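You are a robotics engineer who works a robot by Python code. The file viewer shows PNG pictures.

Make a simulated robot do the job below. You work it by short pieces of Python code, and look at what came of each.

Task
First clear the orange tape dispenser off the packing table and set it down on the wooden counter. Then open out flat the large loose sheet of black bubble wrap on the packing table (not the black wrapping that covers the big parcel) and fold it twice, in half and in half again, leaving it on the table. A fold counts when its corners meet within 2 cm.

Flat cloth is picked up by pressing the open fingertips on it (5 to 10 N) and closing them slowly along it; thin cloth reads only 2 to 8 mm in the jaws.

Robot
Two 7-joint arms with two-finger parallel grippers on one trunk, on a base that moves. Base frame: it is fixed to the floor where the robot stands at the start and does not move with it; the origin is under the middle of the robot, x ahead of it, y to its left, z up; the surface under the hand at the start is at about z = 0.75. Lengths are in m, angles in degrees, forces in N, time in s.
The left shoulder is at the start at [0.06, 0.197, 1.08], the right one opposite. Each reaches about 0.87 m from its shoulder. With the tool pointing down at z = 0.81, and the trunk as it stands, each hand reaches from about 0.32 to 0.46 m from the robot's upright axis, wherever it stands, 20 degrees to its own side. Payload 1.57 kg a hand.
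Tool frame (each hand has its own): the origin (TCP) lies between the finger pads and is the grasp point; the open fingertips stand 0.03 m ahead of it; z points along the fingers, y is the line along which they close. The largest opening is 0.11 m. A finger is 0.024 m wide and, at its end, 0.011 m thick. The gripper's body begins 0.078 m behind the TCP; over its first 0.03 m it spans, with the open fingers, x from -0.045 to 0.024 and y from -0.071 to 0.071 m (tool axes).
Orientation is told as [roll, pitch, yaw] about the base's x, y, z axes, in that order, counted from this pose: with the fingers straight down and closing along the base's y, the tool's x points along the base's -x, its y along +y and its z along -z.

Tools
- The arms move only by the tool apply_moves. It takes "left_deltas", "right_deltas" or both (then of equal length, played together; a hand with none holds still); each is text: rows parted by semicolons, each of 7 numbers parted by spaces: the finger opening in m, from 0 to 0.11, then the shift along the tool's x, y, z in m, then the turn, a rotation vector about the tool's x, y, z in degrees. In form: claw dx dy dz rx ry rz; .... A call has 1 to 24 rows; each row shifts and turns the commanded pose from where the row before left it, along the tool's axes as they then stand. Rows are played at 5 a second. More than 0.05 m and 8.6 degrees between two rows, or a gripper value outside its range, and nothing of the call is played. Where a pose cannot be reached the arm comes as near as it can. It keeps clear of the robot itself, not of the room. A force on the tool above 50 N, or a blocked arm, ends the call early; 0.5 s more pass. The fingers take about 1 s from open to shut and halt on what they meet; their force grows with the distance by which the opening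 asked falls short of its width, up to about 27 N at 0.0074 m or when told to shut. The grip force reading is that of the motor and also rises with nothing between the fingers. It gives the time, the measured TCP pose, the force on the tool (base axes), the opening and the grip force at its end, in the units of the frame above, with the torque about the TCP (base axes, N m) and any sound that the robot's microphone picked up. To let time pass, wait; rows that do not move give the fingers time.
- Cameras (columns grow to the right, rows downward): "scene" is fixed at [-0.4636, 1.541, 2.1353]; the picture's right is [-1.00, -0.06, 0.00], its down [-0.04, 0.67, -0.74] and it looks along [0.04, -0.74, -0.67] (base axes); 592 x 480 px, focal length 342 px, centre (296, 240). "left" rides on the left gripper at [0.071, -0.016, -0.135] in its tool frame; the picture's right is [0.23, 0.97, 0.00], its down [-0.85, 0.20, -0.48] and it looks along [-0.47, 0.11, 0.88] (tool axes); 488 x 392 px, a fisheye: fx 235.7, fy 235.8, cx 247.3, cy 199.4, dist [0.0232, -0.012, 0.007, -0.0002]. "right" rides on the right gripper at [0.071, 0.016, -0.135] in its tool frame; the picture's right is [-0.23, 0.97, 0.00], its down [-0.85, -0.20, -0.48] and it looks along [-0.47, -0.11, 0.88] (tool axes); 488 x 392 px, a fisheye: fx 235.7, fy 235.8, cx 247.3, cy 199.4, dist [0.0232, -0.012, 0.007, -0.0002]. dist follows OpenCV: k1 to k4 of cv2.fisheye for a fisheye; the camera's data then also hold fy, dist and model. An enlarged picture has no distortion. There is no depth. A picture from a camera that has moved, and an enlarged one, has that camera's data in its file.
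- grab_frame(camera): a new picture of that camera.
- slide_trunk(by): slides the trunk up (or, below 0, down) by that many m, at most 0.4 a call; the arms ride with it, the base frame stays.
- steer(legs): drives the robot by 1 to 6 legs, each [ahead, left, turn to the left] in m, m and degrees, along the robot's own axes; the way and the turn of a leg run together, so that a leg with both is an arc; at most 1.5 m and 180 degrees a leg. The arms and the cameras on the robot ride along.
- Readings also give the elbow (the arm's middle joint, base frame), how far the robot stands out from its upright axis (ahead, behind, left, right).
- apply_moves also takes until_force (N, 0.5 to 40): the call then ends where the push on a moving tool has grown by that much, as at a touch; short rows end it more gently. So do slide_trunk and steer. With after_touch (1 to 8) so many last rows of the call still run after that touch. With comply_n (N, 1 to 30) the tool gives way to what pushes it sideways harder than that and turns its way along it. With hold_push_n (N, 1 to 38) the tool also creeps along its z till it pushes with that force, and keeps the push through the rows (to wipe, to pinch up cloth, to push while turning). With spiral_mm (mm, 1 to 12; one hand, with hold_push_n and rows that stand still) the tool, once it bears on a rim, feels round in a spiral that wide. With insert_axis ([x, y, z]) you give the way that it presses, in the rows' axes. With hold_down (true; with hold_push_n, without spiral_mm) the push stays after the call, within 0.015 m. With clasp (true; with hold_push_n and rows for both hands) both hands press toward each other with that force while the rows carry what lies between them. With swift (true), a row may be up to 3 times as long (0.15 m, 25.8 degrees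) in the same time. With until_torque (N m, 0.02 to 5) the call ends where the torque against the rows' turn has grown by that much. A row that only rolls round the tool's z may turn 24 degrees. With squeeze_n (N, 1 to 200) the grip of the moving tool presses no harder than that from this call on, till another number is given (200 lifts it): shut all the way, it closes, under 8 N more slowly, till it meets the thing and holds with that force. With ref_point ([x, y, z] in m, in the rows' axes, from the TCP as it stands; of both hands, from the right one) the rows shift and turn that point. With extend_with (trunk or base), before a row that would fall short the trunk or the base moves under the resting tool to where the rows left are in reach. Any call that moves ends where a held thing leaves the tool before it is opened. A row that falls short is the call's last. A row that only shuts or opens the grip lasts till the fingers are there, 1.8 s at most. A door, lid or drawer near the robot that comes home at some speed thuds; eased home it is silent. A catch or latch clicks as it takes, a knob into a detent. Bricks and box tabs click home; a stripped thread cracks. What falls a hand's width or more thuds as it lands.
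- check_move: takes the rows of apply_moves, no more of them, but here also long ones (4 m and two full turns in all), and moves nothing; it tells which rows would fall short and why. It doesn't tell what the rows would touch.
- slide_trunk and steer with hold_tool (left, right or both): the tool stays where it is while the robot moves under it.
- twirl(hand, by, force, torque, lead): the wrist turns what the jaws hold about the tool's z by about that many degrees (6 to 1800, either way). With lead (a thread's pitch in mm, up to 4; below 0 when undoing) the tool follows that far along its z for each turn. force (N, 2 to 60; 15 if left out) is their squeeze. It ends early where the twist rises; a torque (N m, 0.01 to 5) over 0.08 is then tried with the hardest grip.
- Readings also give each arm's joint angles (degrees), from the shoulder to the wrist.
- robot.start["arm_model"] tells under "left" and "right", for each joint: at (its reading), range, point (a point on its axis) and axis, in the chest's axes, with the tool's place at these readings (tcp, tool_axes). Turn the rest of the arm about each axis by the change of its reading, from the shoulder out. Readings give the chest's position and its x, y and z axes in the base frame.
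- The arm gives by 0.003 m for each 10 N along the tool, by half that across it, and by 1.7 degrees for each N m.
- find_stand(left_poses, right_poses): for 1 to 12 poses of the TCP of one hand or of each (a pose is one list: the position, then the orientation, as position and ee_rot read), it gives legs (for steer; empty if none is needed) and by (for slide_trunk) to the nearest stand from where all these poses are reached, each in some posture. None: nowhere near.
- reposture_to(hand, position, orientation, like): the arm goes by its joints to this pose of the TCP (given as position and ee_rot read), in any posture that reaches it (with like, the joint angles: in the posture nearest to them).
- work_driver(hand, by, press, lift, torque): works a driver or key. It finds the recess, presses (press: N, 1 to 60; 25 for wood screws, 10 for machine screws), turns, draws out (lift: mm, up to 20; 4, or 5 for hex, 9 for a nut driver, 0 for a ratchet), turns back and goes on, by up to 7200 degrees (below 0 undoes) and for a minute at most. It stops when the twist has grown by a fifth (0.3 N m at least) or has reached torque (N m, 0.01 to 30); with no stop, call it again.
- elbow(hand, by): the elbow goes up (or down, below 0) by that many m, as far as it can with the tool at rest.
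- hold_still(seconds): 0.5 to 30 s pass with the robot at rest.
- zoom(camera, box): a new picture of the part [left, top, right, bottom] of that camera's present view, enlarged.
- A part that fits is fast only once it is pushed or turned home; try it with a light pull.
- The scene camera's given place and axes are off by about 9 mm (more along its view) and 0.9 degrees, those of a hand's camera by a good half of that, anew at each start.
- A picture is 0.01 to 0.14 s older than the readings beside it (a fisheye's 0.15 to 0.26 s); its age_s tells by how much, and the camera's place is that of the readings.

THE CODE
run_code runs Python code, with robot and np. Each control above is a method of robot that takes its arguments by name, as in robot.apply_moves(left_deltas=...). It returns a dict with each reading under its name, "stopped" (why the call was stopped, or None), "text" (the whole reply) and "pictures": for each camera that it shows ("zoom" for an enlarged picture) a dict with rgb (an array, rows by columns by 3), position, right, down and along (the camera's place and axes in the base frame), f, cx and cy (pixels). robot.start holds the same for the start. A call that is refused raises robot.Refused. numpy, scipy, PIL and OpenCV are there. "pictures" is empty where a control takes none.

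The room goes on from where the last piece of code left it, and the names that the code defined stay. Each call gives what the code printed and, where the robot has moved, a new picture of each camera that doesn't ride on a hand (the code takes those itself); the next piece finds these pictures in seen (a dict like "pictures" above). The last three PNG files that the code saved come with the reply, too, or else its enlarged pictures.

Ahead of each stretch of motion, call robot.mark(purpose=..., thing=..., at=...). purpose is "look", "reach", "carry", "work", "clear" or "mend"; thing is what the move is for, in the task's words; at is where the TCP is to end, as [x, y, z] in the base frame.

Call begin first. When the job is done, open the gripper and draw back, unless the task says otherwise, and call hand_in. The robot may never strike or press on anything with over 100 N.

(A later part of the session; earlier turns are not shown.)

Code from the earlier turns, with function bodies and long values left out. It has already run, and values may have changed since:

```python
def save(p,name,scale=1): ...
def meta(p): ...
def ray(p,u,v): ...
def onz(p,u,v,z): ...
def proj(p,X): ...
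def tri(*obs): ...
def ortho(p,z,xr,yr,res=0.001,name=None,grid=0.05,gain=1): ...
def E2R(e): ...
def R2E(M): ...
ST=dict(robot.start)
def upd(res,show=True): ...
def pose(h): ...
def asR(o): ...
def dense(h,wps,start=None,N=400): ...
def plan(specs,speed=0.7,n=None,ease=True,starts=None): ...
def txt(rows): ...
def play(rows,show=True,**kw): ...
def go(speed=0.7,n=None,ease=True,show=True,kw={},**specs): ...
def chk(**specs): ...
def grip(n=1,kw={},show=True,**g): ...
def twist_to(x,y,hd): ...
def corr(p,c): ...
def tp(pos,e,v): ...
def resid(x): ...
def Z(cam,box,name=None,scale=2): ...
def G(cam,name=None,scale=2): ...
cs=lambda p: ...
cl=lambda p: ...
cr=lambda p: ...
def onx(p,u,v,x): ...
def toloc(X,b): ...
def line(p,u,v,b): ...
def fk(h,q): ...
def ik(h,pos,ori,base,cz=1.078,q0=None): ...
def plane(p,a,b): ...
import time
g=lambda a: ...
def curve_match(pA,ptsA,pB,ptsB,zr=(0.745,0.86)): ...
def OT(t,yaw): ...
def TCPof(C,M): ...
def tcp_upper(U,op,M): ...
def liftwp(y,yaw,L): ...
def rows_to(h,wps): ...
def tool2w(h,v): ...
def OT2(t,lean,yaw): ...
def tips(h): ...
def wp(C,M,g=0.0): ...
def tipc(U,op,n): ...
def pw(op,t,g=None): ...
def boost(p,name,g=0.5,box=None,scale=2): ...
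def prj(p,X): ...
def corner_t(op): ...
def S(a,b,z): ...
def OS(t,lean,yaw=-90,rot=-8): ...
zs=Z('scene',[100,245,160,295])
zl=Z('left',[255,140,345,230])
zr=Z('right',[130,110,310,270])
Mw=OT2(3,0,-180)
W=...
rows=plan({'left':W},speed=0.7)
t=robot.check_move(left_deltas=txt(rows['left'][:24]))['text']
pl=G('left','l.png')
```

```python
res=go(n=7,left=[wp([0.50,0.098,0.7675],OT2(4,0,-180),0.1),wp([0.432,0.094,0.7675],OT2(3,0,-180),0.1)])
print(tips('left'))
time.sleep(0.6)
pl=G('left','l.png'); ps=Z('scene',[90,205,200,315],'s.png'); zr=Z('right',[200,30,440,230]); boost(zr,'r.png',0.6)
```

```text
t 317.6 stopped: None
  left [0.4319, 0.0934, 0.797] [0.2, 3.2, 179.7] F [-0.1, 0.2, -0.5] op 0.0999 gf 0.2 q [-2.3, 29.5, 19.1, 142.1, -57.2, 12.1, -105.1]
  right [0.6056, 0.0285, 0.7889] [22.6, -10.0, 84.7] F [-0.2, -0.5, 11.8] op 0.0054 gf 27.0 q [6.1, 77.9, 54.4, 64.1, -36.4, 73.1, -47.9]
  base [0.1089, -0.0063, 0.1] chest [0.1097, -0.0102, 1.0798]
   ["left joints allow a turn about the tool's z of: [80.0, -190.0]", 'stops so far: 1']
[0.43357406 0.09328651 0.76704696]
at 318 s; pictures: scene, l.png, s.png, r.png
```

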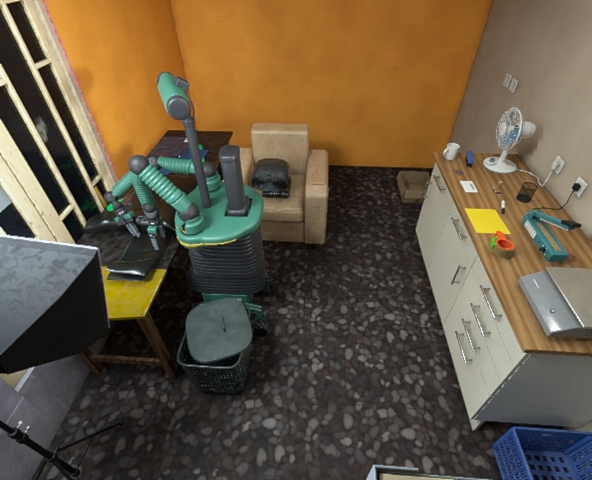

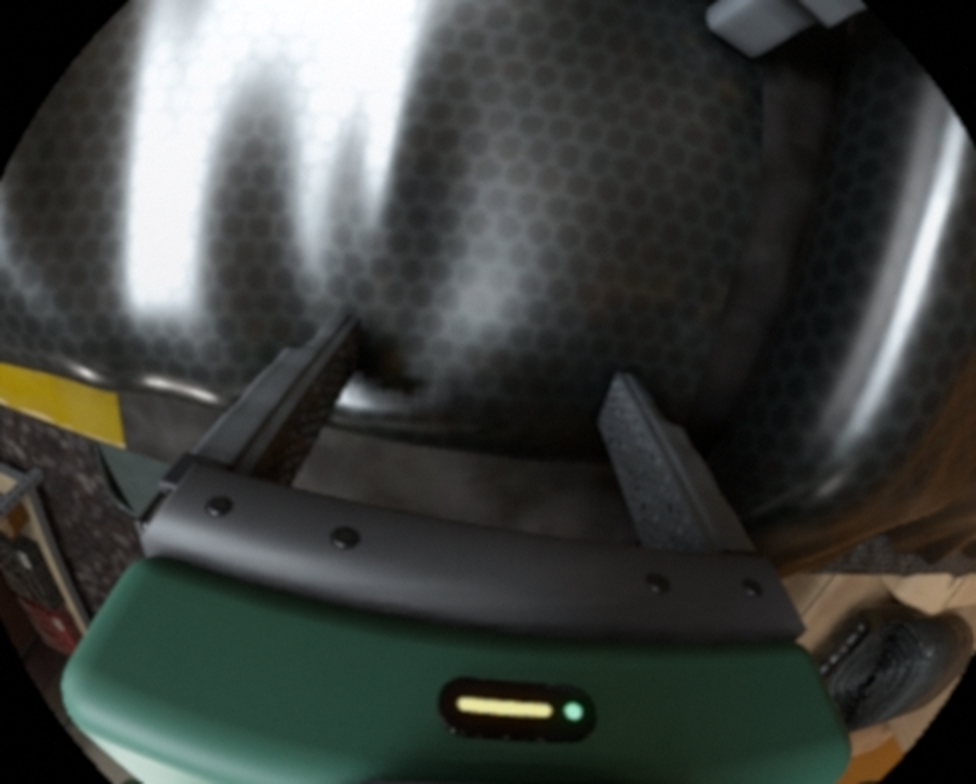

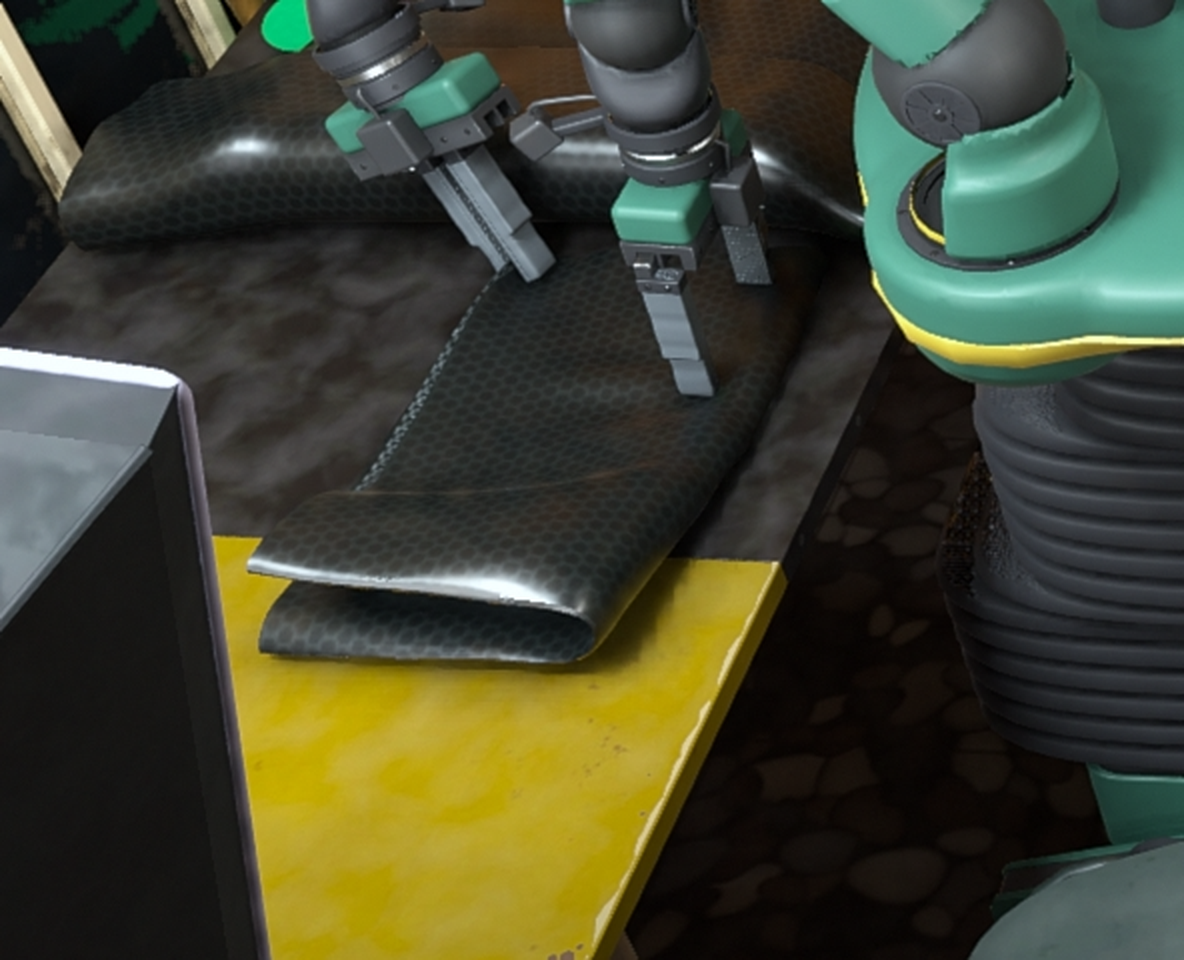

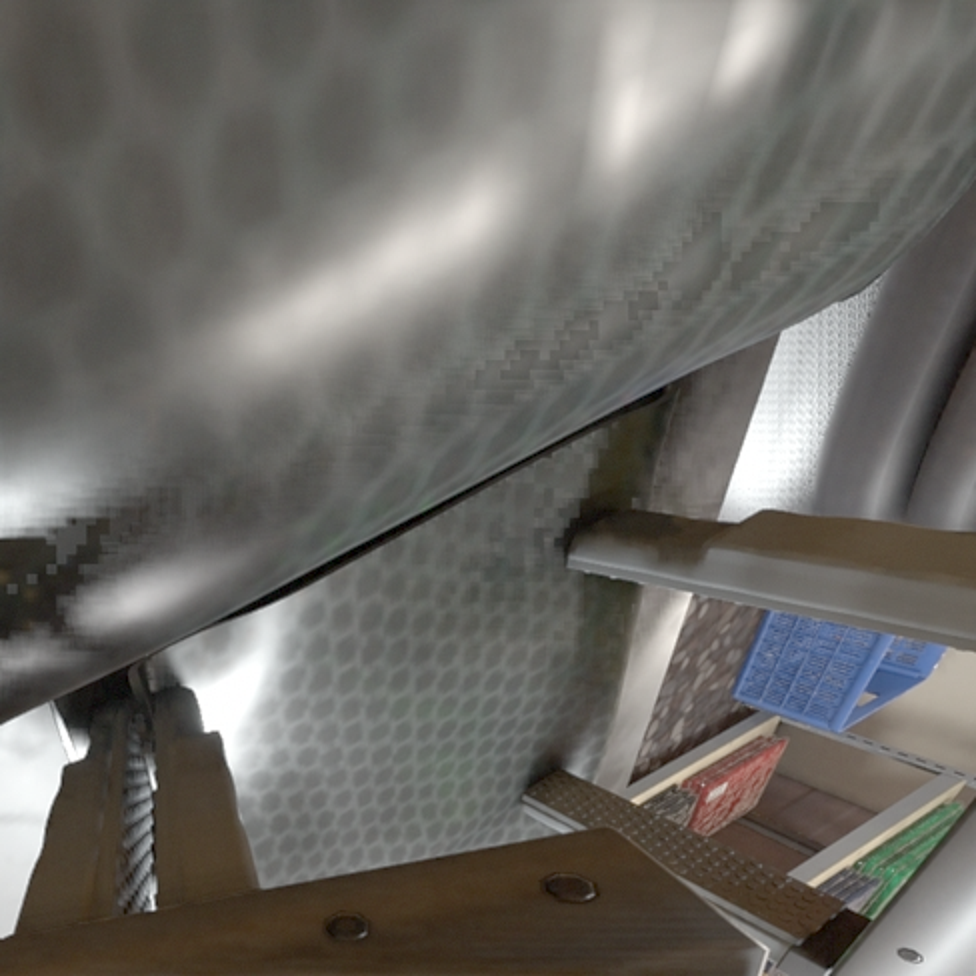

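```python
for u,v in [(335,428),(450,445),(595,463),(215,405),(120,390)]: print((u,v),[onz(pl,u/2,v/2,z).round(3) for z in (0.758,0.766,0.775)])
for u,v in [(822,255),(805,330),(780,385),(740,450)]: print('scene',(u,v),[onz(ps,u/2,v/2,z).round(3) for z in (0.758,0.766)])
print('right',[onz(zr,668/2,390/2,z).round(3) for z in (0.758,0.766)])
```

```text
(335, 428) [array([0.391, 0.152, 0.758]), array([0.396, 0.15 , 0.766]), array([0.402, 0.147, 0.775])]
(450, 445) [array([0.394, 0.1  , 0.758]), array([0.399, 0.101, 0.766]), array([0.404, 0.101, 0.775])]
(595, 463) [array([0.398, 0.035, 0.758]), array([0.403, 0.038, 0.766]), array([0.408, 0.042, 0.775])]
(215, 405) [array([0.39 , 0.211, 0.758]), array([0.395, 0.207, 0.766]), array([0.4  , 0.201, 0.775])]
(120, 390) [array([0.385, 0.271, 0.758]), array([0.39 , 0.263, 0.766]), array([0.396, 0.255, 0.775])]
scene (822, 255) [array([0.401, 0.002, 0.758]), array([0.396, 0.011, 0.766])]
scene (805, 330) [array([0.388, 0.08 , 0.758]), array([0.383, 0.088, 0.766])]
scene (780, 385) [array([0.387, 0.134, 0.758]), array([0.382, 0.143, 0.766])]
scene (740, 450) [array([0.392, 0.197, 0.758]), array([0.387, 0.204, 0.766])]
right [array([0.394, 0.008, 0.758]), array([0.407, 0.004, 0.766])]
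at 318 s; pictures: none, as the robot has not moved
```

```python
Mq=OT2(1,0,-180)
W=[wp([0.408,0.093,0.767],Mq,0.1)]
rows=plan({'left':W},n=3,ease=False)['left']
rows=np.vstack([rows,[[0.1,0,0,0.004,0,0,0]]*3])
t=robot.check_move(left_deltas=txt(rows))['text']; print(t)
if 'every row' in t: res=play({'left':rows})
print(tips('left'),ST['left_moment'])
time.sleep(0.6)
pl=G('left','l.png'); ps=Z('scene',[90,205,200,315],'s.png'); zr=Z('right',[260,80,400,220]); boost(zr,'r.png',0.6)
```

```text
every row is in reach
t 319.2 stopped: None
  left [0.4072, 0.0927, 0.7919] [-0.2, 1.5, -179.6] F [1.1, 1.2, 21.5] op 0.0999 gf 0.0 q [-6.4, 29.7, 16.3, 144.6, -58.7, 10.2, -100.9]
  right [0.6054, 0.0284, 0.789] [22.4, -10.1, 84.6] F [0.3, 0.8, 9.1] op 0.0054 gf 27.3 q [6.0, 78.0, 54.4, 64.0, -36.4, 73.0, -48.0]
  base [0.109, -0.0063, 0.1] chest [0.1091, -0.0101, 1.0827]
   ["left joints allow a turn about the tool's z of: [90.0, -190.0]", 'stops so far: 1']
[0.40798455 0.0928102  0.76191046] [0.04, -0.24, 0.03]
at 319 s; pictures: scene, l.png, s.png, r.png
```

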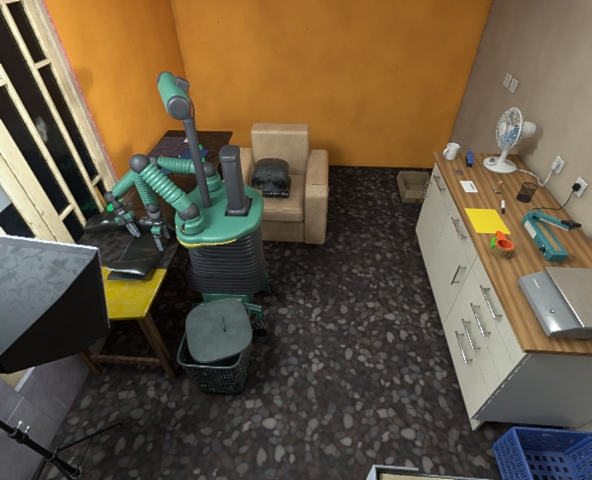

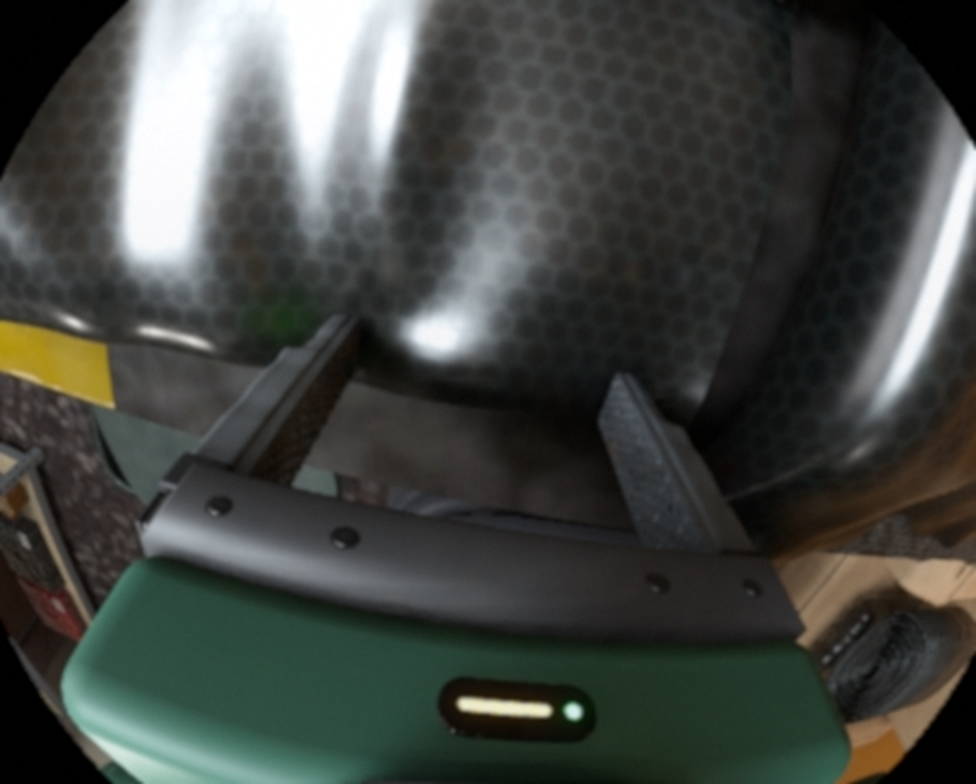

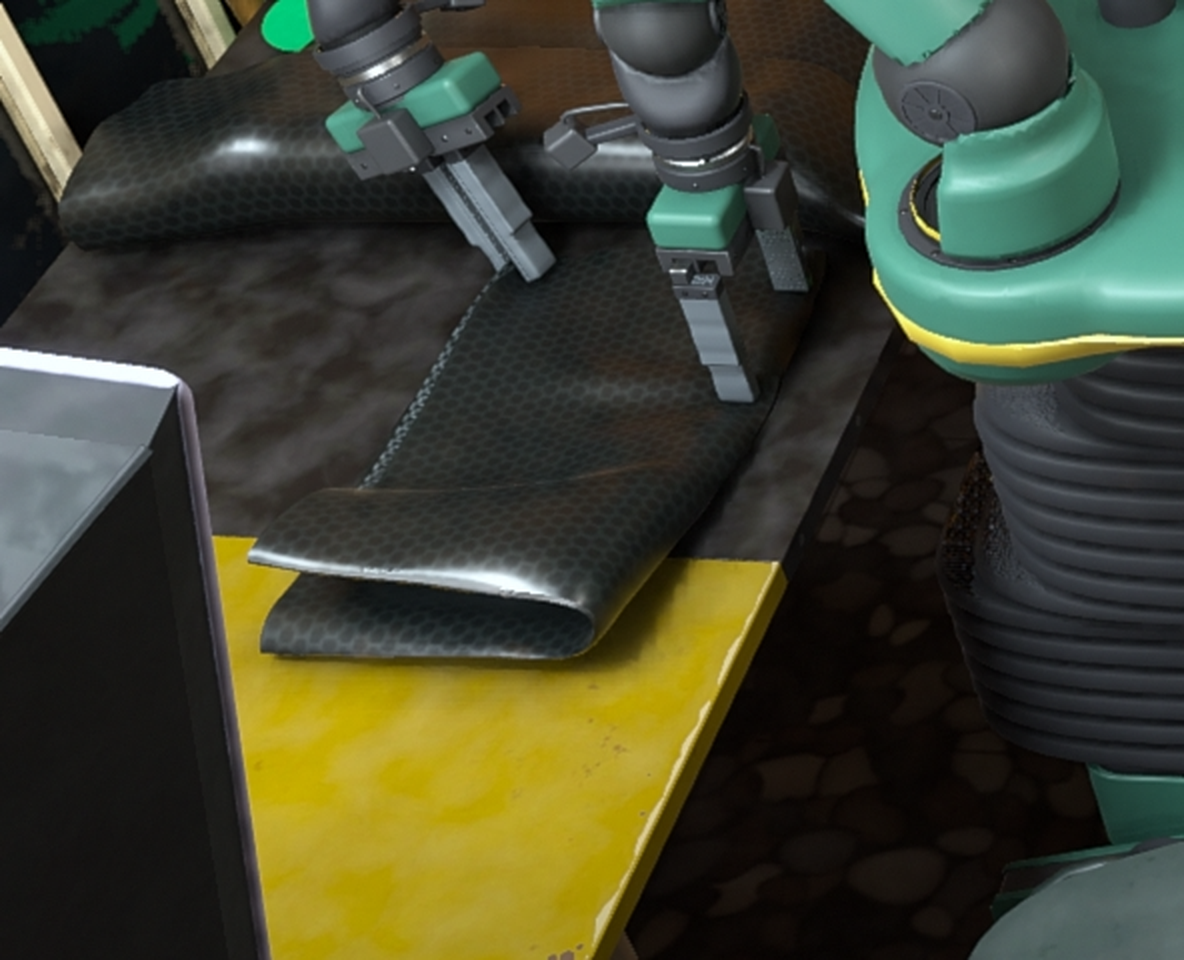

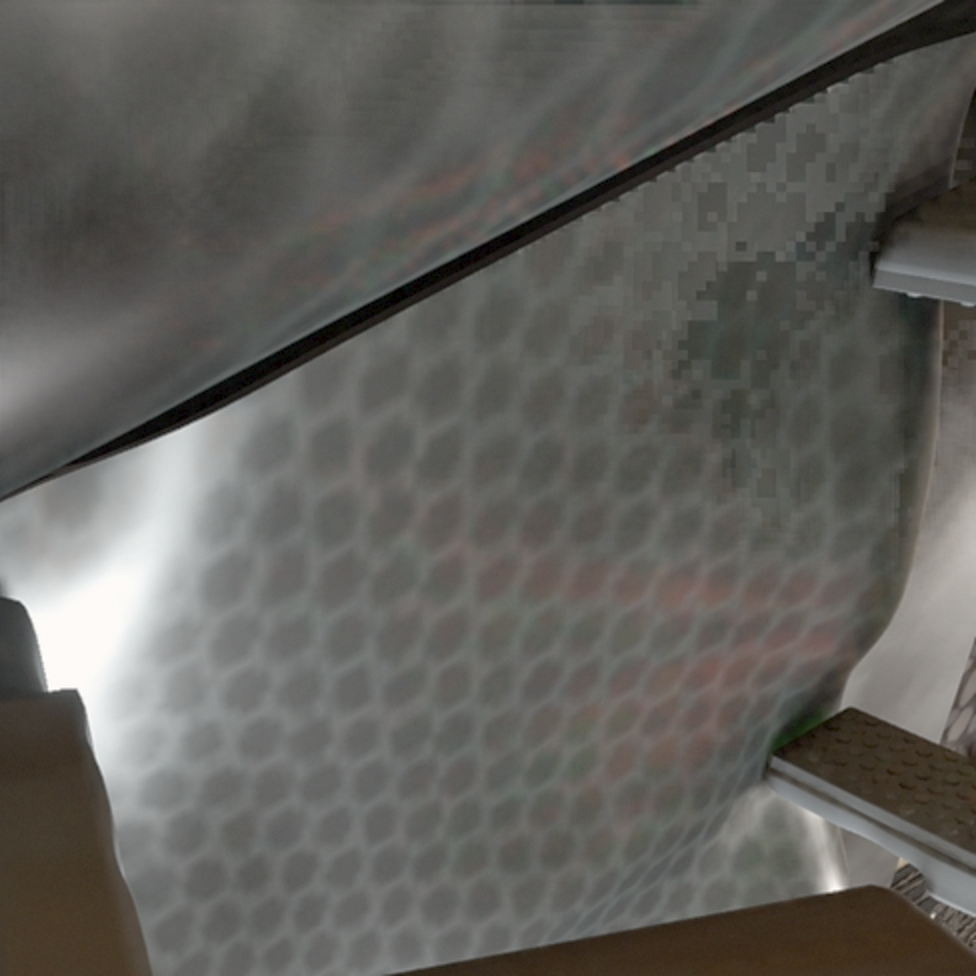

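```python
robot.mark(purpose="work",thing="crease the second fold of the bubble wrap sheet",at=list(TCPof([0.402,0.155,0.761],Mq).round(3)))
W=[wp([0.412,0.096,0.785],Mq,0.1),wp([0.445,0.135,0.805],Mq,0.1),wp([0.468,0.153,0.785],OT2(3,0,-180),0.1),wp([0.455,0.155,0.7675],OT2(3,0,-180),0.1),wp([0.425,0.155,0.767],OT2(2,0,-180),0.1)]
# commanded pose sits about 7 mm under the measured one while pressing
p,M=pose('left')
rows=plan({'left':W},speed=0.4,ease=False)['left']
rows[0,1:4]+=asR(M).T@np.array([0,0,0.0068])
res=play({'left':rows})
print(tips('left'))
time.sleep(0.6)
pl=G('left','l.png'); ps=Z('scene',[90,205,200,315],'s.png'); zr=Z('right',[260,80,400,220]); boost(zr,'r.png',0.6)
```

```text
t 321.3 stopped: None
  left [0.4227, 0.1558, 0.7966] [0.3, 1.6, 179.7] F [0.3, 0.3, -0.3] op 0.0999 gf 0.0 q [12.8, 28.7, 20.7, 145.1, -58.2, 11.4, -117.3]
  right [0.6056, 0.0285, 0.7889] [22.6, -10.0, 84.6] F [0.0, -1.0, 11.7] op 0.0054 gf 26.6 q [6.1, 77.9, 54.4, 64.1, -36.4, 73.1, -47.9]
  base [0.1089, -0.0063, 0.1] chest [0.1085, -0.0098, 1.0818]
   ["left joints allow a turn about the tool's z of: [70.0, -280.0]", 'stops so far: 1']
[0.4235368  0.15563854 0.76661211]
at 321 s; pictures: scene, l.png, s.png, r.png
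```

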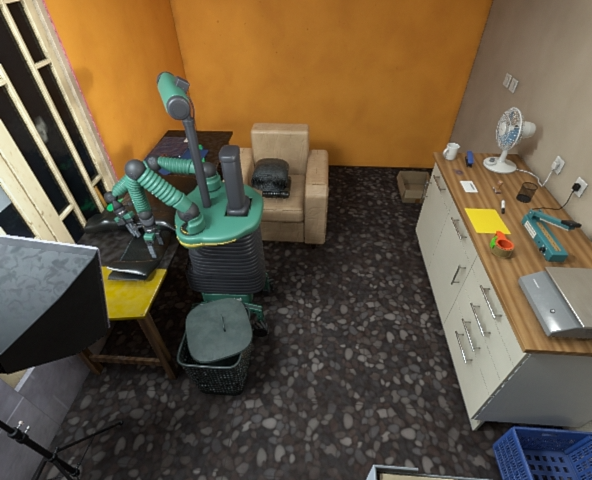

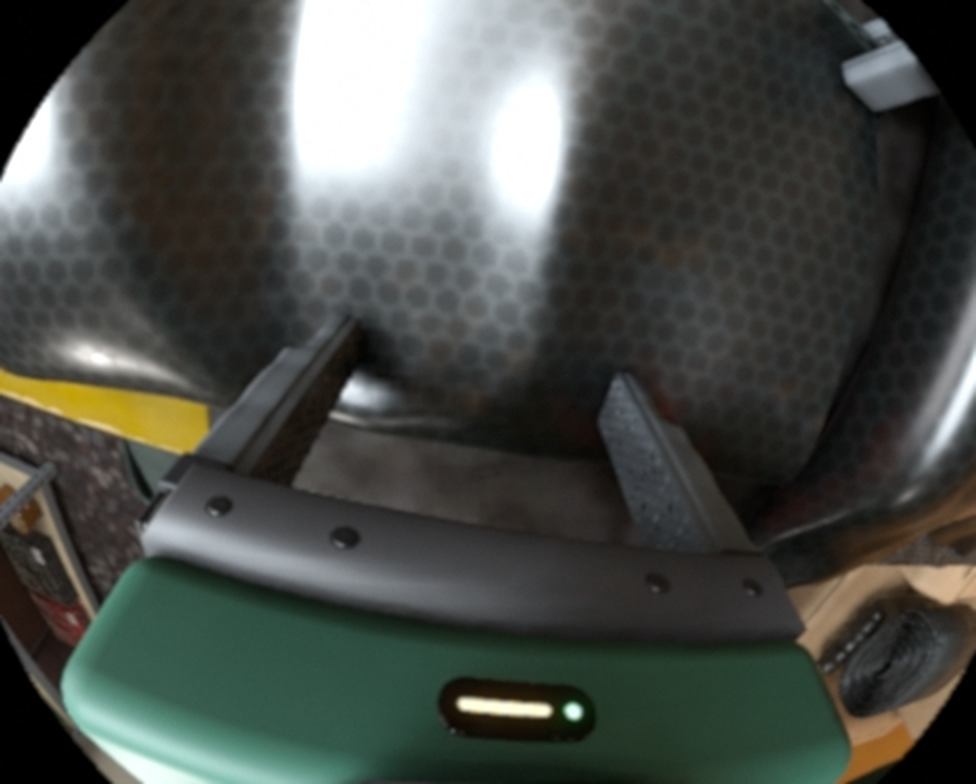

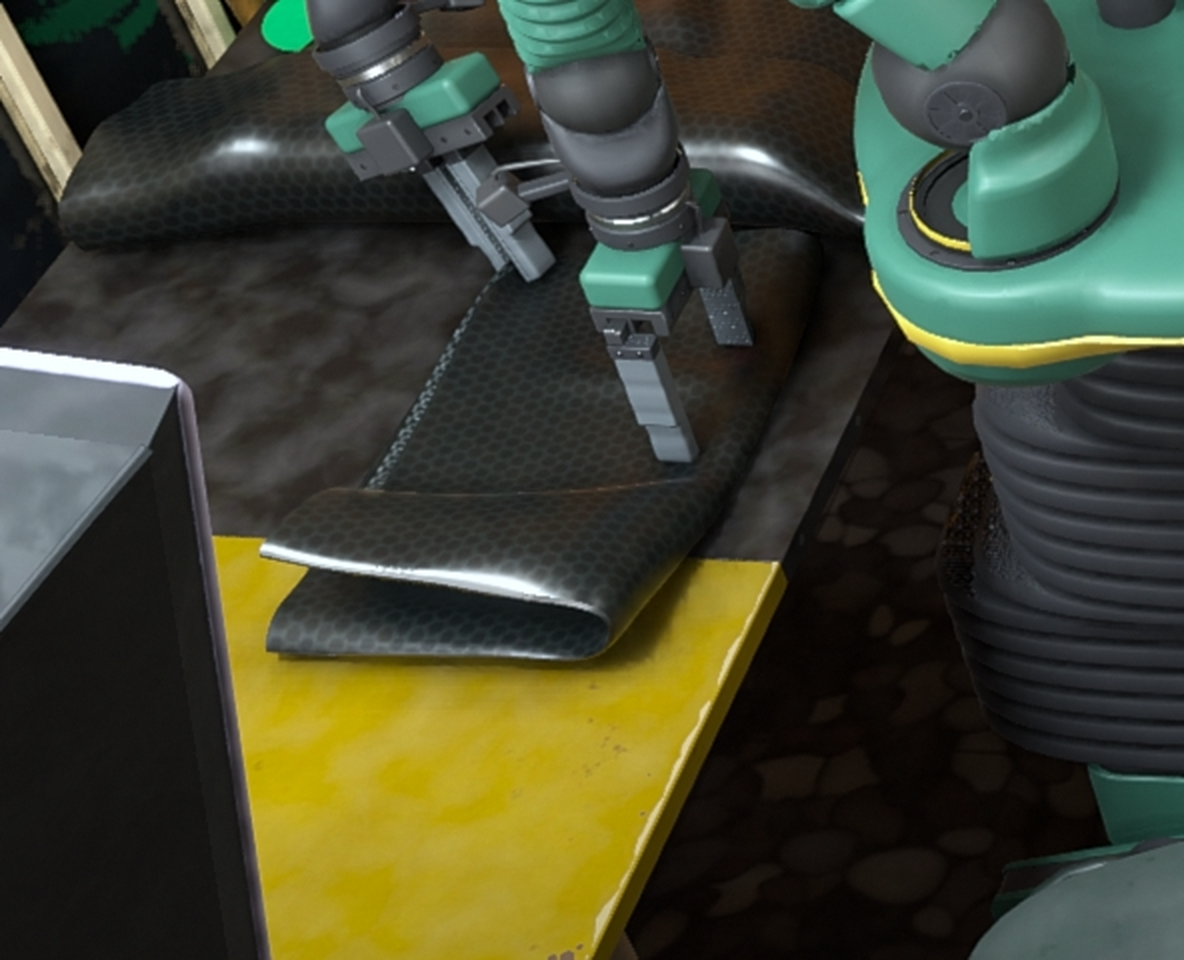

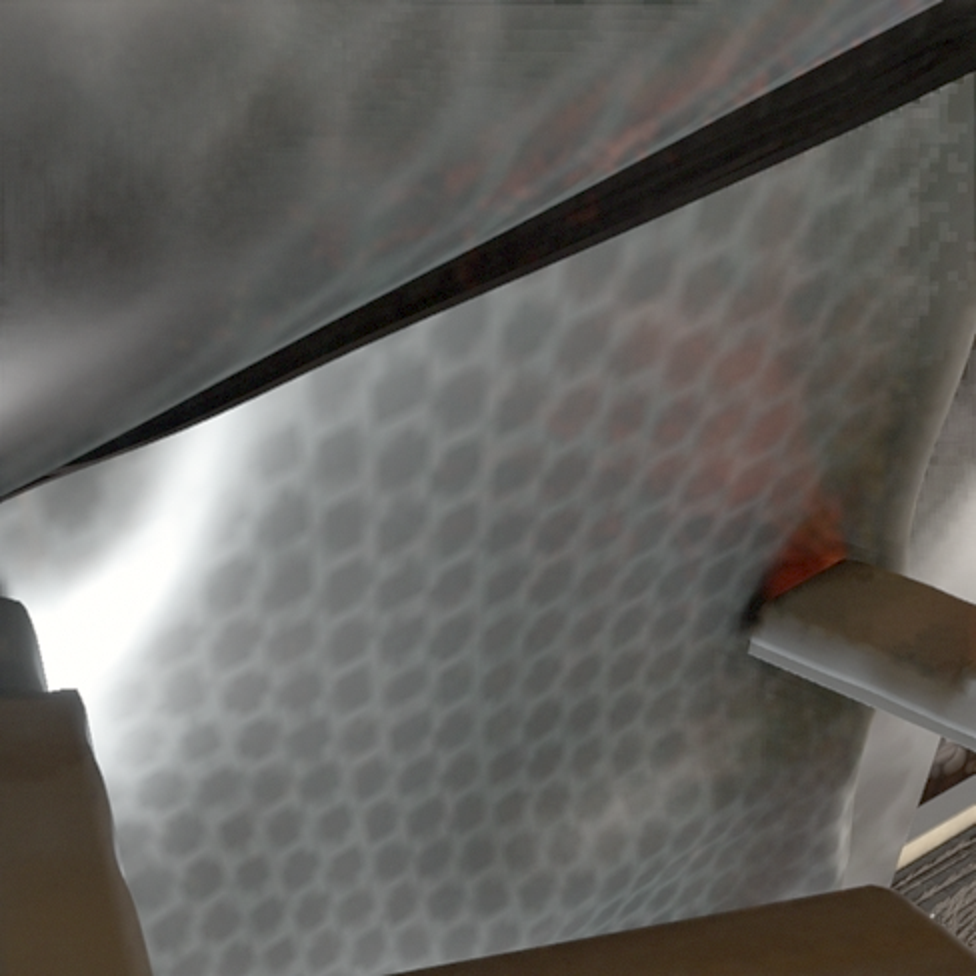

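```python
e=[onz(pl,u/2,v/2,0.768) for u,v in [(335,420),(595,460)]]; print([x.round(3) for x in e])
xe=np.mean([x[0] for x in e])
rows=plan({'left':[wp([xe+0.004,0.155,0.7668],Mq,0.1)]},n=3,ease=False)['left']
rows=np.vstack([rows,[[0.1,0,0,0.0042,0,0,0]]*3])
t=robot.check_move(left_deltas=txt(rows))['text']; print(t)
if 'every row' in t: res=play({'left':rows})
print(tips('left'),ST['left_moment'])
time.sleep(0.6)
pl=G('left','l.png'); ps=Z('scene',[90,205,200,315],'s.png')
```

```text
[array([0.39 , 0.212, 0.768]), array([0.394, 0.101, 0.768])]
left hand would fall short: row 2, 3 (row 2: joint 4 at its end (1 is at the shoulder); short by 0.006 m and 0.0 degrees; the last pose is in reach with the trunk moved by 0.05 m; with extend_with the robot looks for a place from which the rows are in reach)
[0.4235368  0.15563854 0.76661211] [-0.06, -0.04, 0.01]
at 321 s; pictures: scene, l.png, s.png
```

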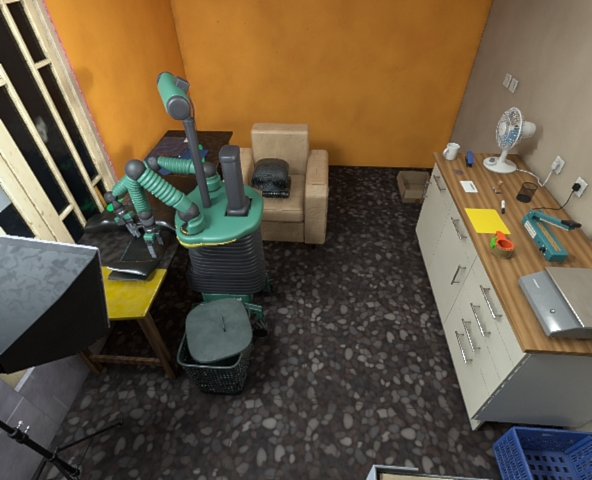

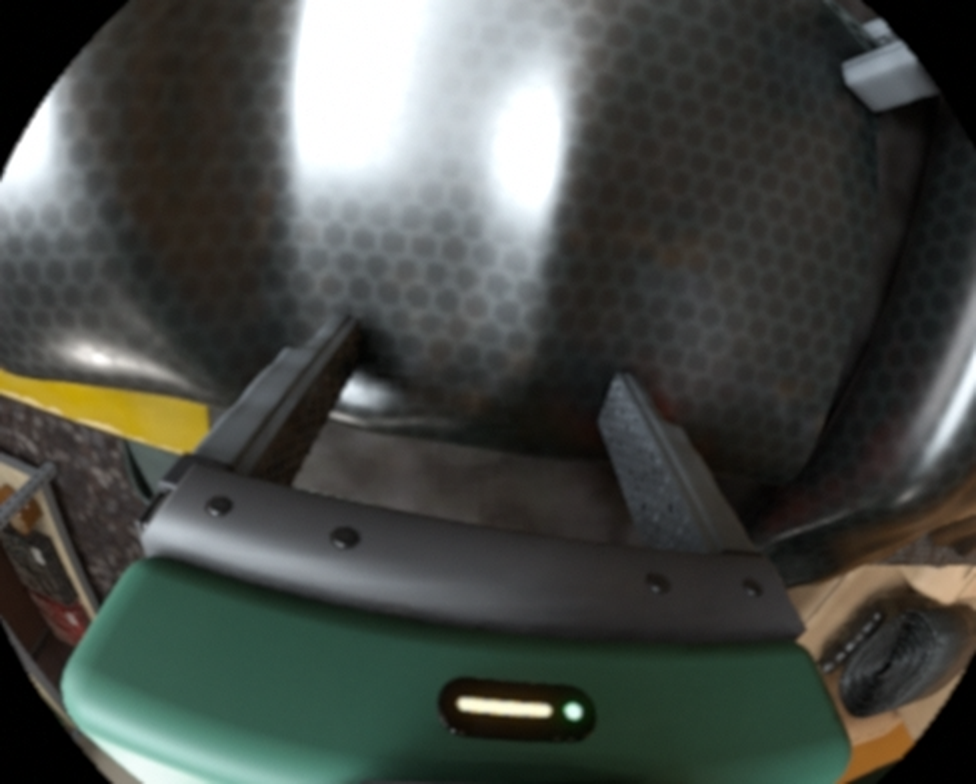

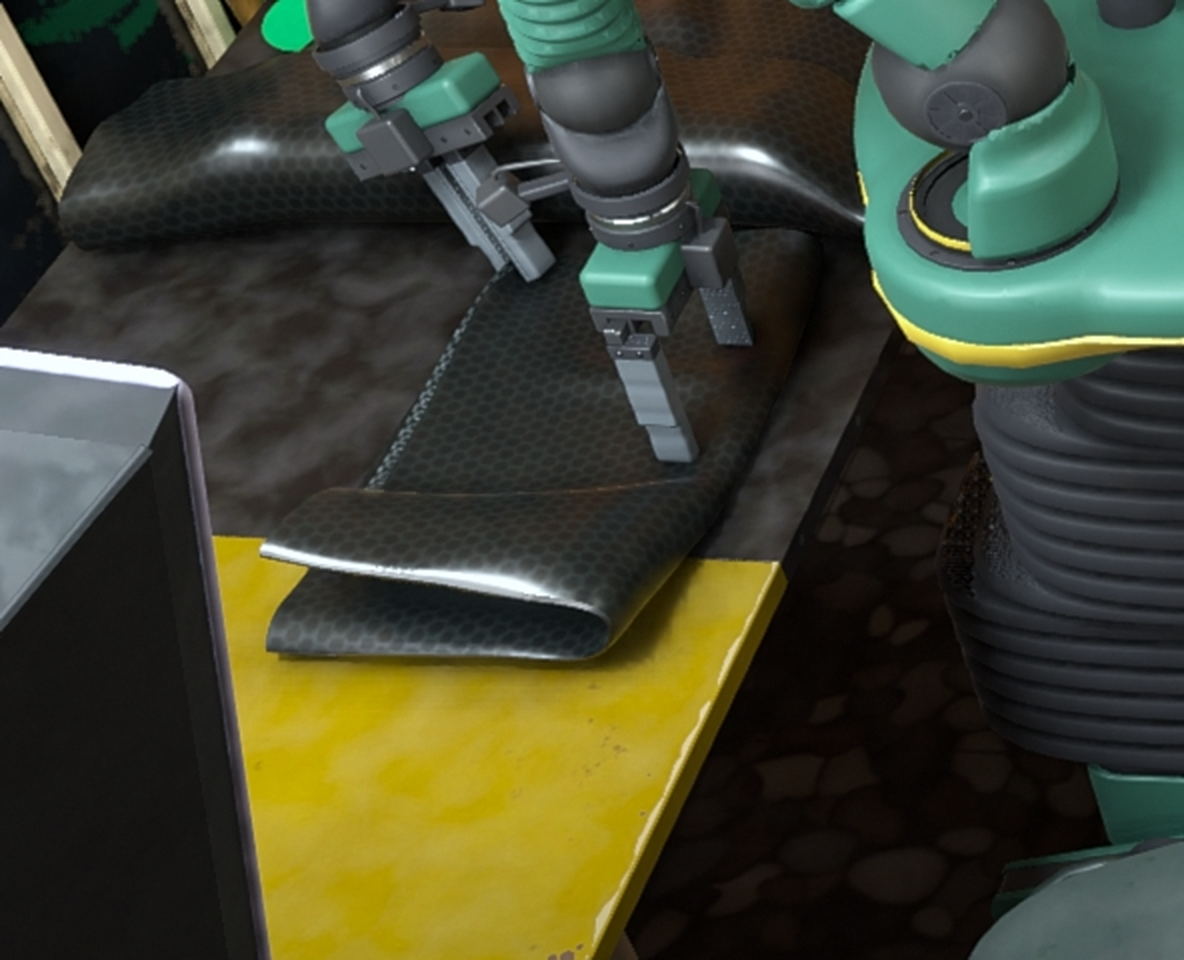

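```python
for tl in (-4,-6,-8):
    Mq2=OT2(tl,0,-180)
    rows=plan({'left':[wp([0.394,0.155,0.7675],Mq2,0.1)]},n=3,ease=False)['left']
    dz=Mq2.T@np.array([0,0,-0.0044])
    rows=np.vstack([rows,[[0.1,*dz,0,0,0]]*3])
    t=robot.check_move(left_deltas=txt(rows))['text']; print(tl,t)
    if 'every row' in t:
        res=play({'left':rows}); break
print(tips('left'),ST['left_moment'])
time.sleep(0.6)
pl=G('left','l.png'); ps=Z('scene',[90,205,200,315],'s.png')
```

```text
-4 every row is in reach
t 322.8 stopped: None
  left [0.3972, 0.1532, 0.7917] [-0.2, -3.6, -180.0] F [2.2, -1.1, 26.2] op 0.0998 gf 0.0 q [16.9, 31.3, 25.6, 145.5, -53.8, 15.9, -121.0]
  right [0.6059, 0.0291, 0.7893] [22.4, -10.2, 84.6] F [0.5, 1.5, 10.0] op 0.0054 gf 27.4 q [6.0, 78.1, 54.4, 64.0, -36.4, 73.0, -48.0]
  base [0.109, -0.0063, 0.1] chest [0.1088, -0.0101, 1.0818]
   ["left joints allow a turn about the tool's z of: [70.0, -260.0]", 'stops so far: 1']
[0.3953163  0.15330472 0.76175938] [0.06, -0.31, 0.06]
at 323 s; pictures: scene, l.png, s.png
```

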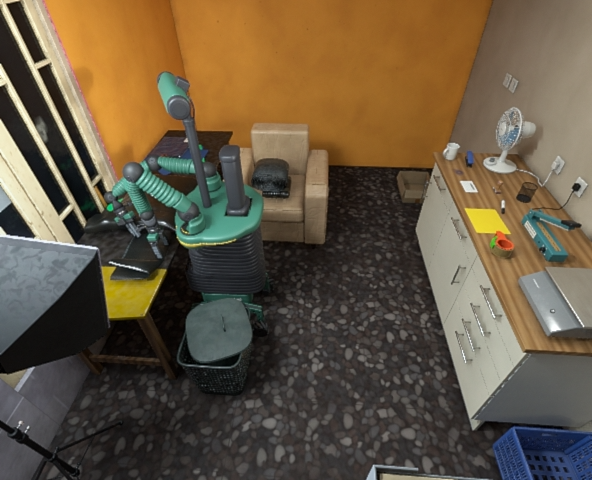

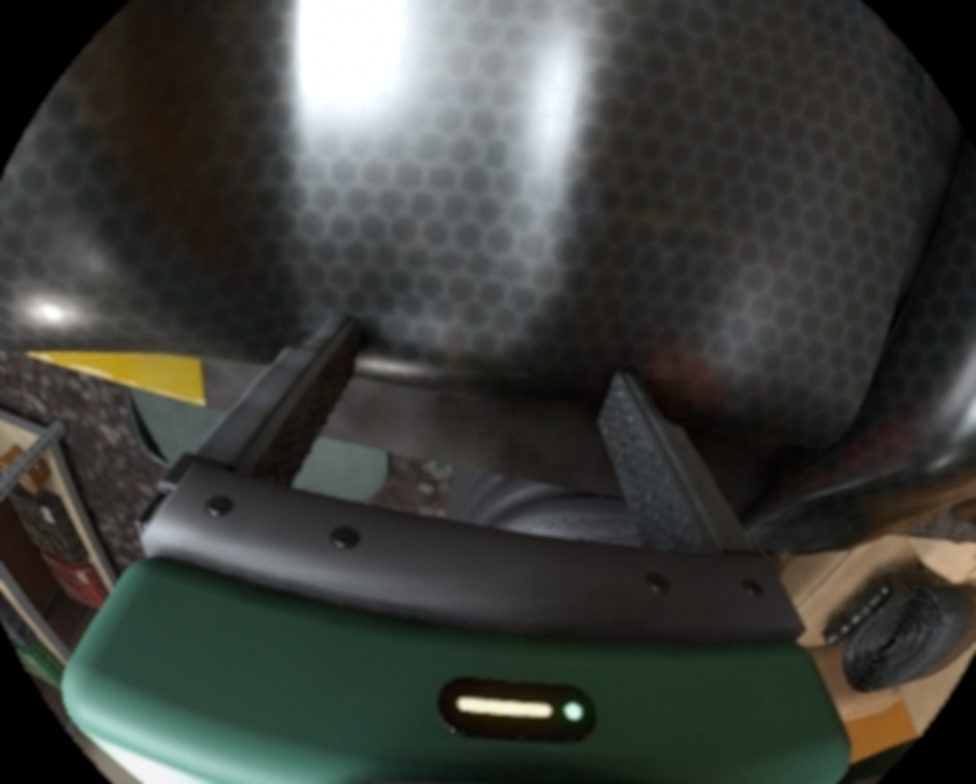

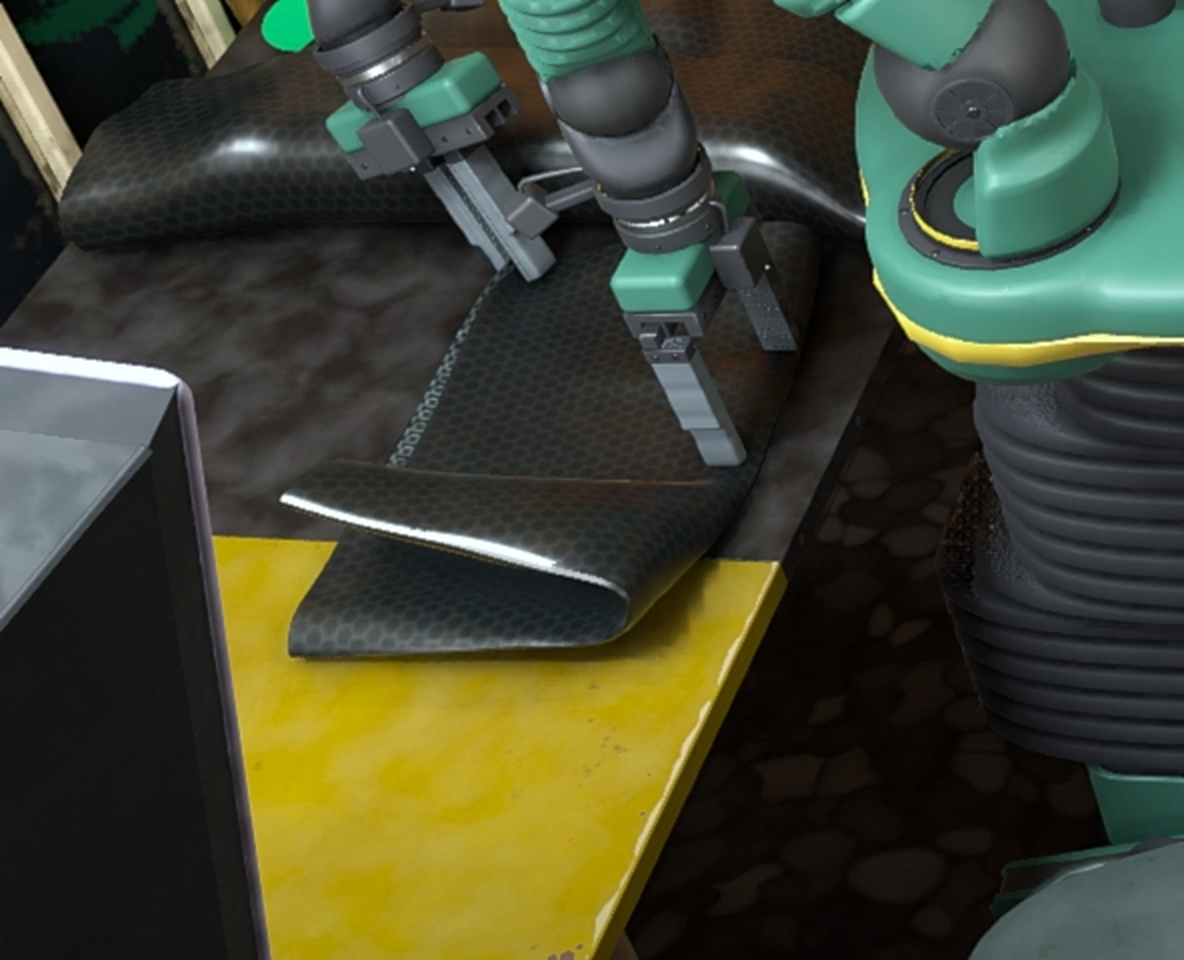

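```python
robot.mark(purpose="work",thing="crease the second fold of the bubble wrap sheet",at=list(TCPof([0.39,0.31,0.761],Mq).round(3)))
M0=OT2(0,0,-179)
W=[wp([0.402,0.155,0.79],OT2(-4,0,-180),0.1),wp([0.455,0.185,0.825],OT2(-1,0,-180),0.1),wp([0.49,0.205,0.795],M0,0.1),wp([0.48,0.22,0.7685],M0,0.1),wp([0.42,0.305,0.768],M0,0.1)]
p,M=pose('left')
rows=plan({'left':W},speed=0.4,ease=False)['left']
rows[0,1:4]+=asR(M).T@np.array([0,0,0.0075])
t=robot.check_move(left_deltas=txt(rows))['text']; print(t,len(rows))
if 'every row' in t: res=play({'left':rows})
print(tips('left'))
time.sleep(0.6)
pl=G('left','l.png'); ps=Z('scene',[90,205,200,315],'s.png')
```

```text
every row is in reach 15
t 326.2 stopped: None
  left [0.4207, 0.3071, 0.7981] [0.3, -0.7, -179.2] F [0.1, 0.2, 0.6] op 0.0999 gf 0.1 q [51.9, 32.2, 28.7, 139.0, -50.3, 19.5, -157.6]
  right [0.6063, 0.0296, 0.7891] [22.6, -10.0, 84.7] F [-0.8, -0.8, 11.4] op 0.0054 gf 26.7 q [6.0, 78.0, 54.4, 64.0, -36.4, 73.2, -47.9]
  base [0.1089, -0.0063, 0.1] chest [0.1082, -0.0089, 1.0824]
   ["left joints allow a turn about the tool's z of: [30.0, -360.0]", 'stops so far: 1']
[0.42033572 0.30693782 0.76810265]
at 326 s; pictures: scene, l.png, s.png
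```

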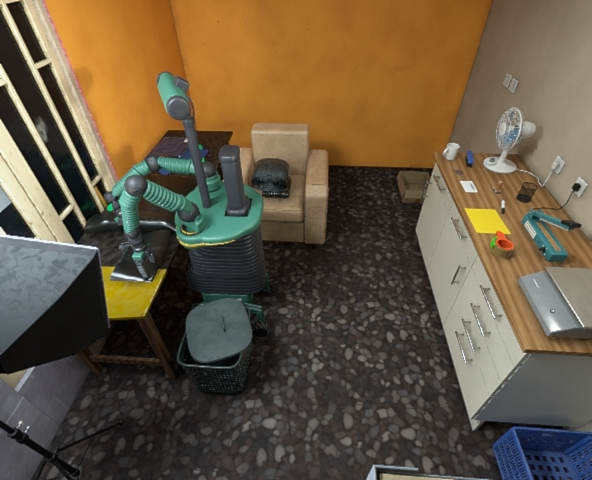

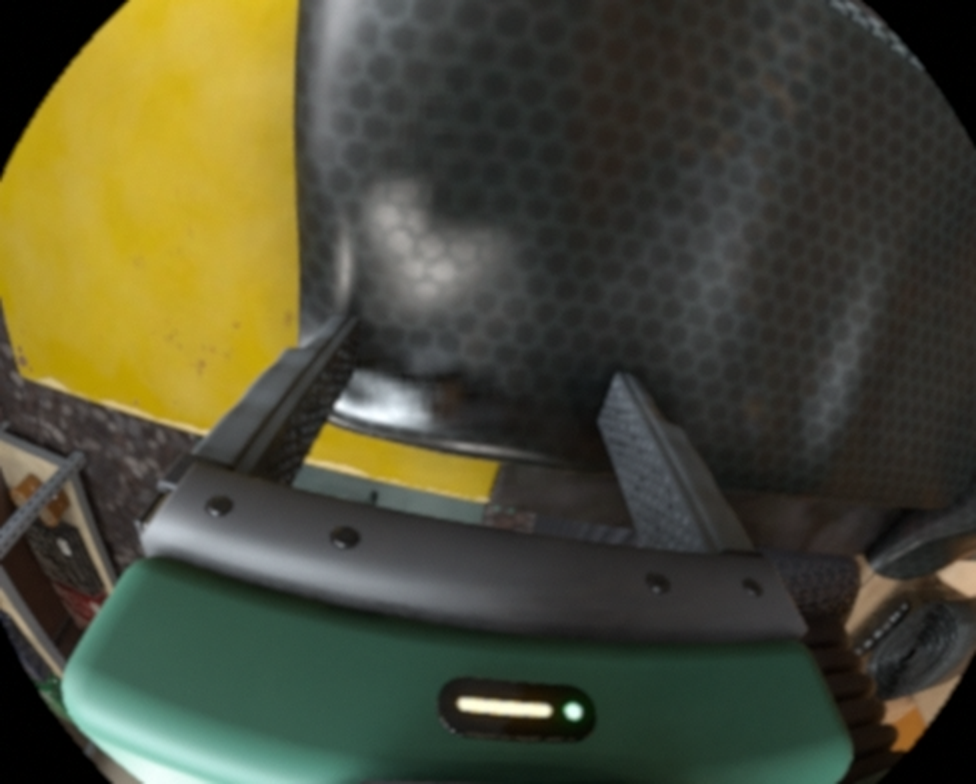

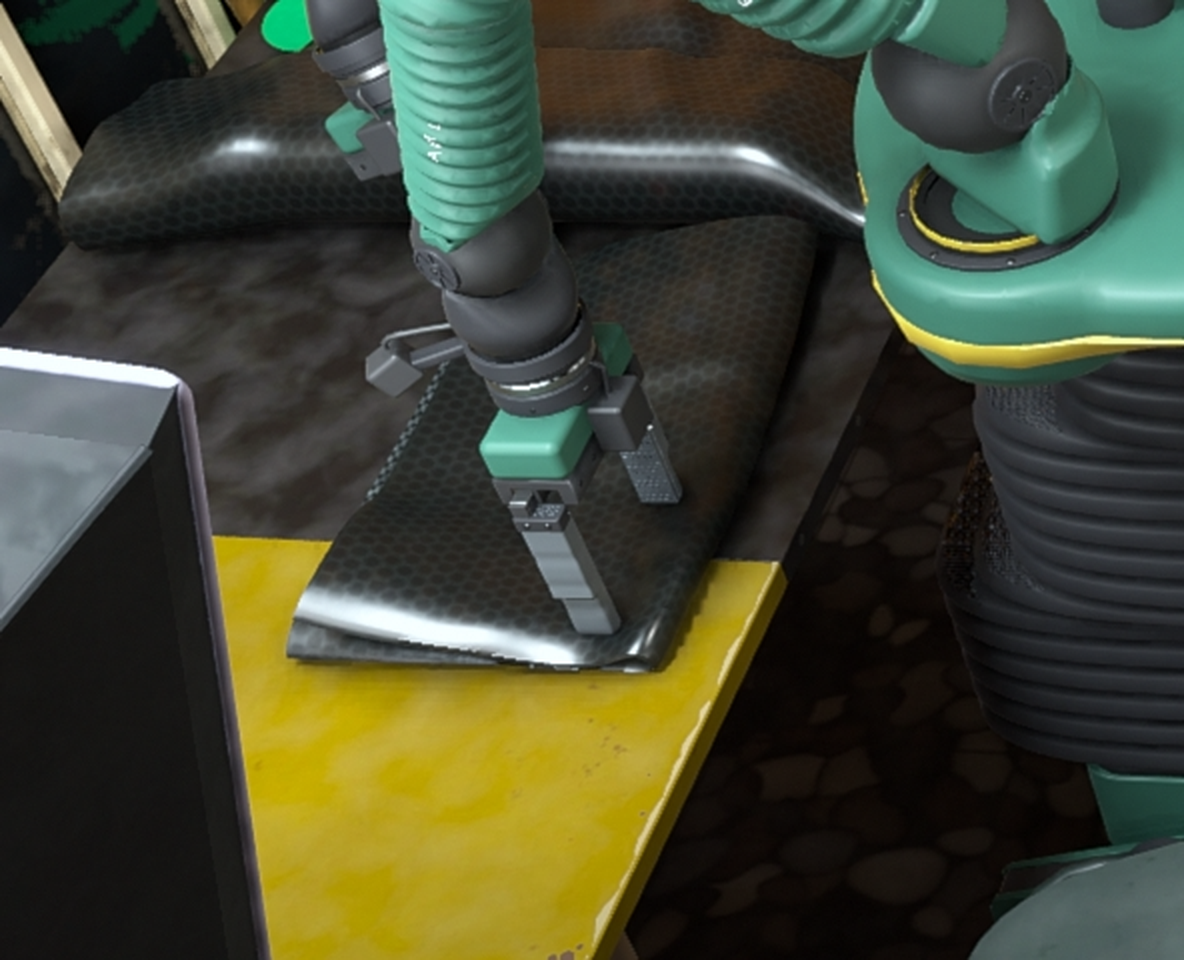

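```python
zs=Z('scene',[108,255,168,295]); boost(zs,'s.png',0.6)
for z in (0.77,0.78,0.79,0.80): print('flap end',z,onz(ps,294/2,618/2,z).round(3))
print('far end',onz(ps,287/2,656/2,0.757).round(3),'hinge',onz(ps,660/2,667/2,0.76).round(3))
for u,v in [(330,422),(450,450),(595,470),(800,500)]: print((u,v),[onz(pl,u/2,v/2,z).round(3) for z in (0.76,0.77)])
for u,v in [(297,5),(295,150),(299,300)]: print('left edge',(u,v),[onz(pl,u/2,v/2,z).round(3) for z in (0.76,0.77,0.78)])
zl=Z('left',[120,0,200,110]); boost(zl,'l.png',0.6)
```

```text
flap end 0.77 [0.61  0.364 0.77 ]
flap end 0.78 [0.603 0.373 0.78 ]
flap end 0.79 [0.595 0.382 0.79 ]
flap end 0.8 [0.587 0.39  0.8  ]
far end [0.611 0.384 0.757] hinge [0.376 0.385 0.76 ]
(330, 422) [array([0.376, 0.365, 0.76 ]), array([0.383, 0.363, 0.77 ])]
(450, 450) [array([0.375, 0.31 , 0.76 ]), array([0.382, 0.311, 0.77 ])]
(595, 470) [array([0.379, 0.242, 0.76 ]), array([0.386, 0.247, 0.77 ])]
(800, 500) [array([0.381, 0.11 , 0.76 ]), array([0.388, 0.122, 0.77 ])]
left edge (297, 5) [array([0.543, 0.403, 0.76 ]), array([0.54 , 0.398, 0.77 ]), array([0.538, 0.393, 0.78 ])]
left edge (295, 150) [array([0.488, 0.392, 0.76 ]), array([0.488, 0.388, 0.77 ]), array([0.489, 0.384, 0.78 ])]
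left edge (299, 300) [array([0.43 , 0.383, 0.76 ]), array([0.434, 0.379, 0.77 ]), array([0.438, 0.376, 0.78 ])]
at 326 s; pictures: s.png, l.png
```

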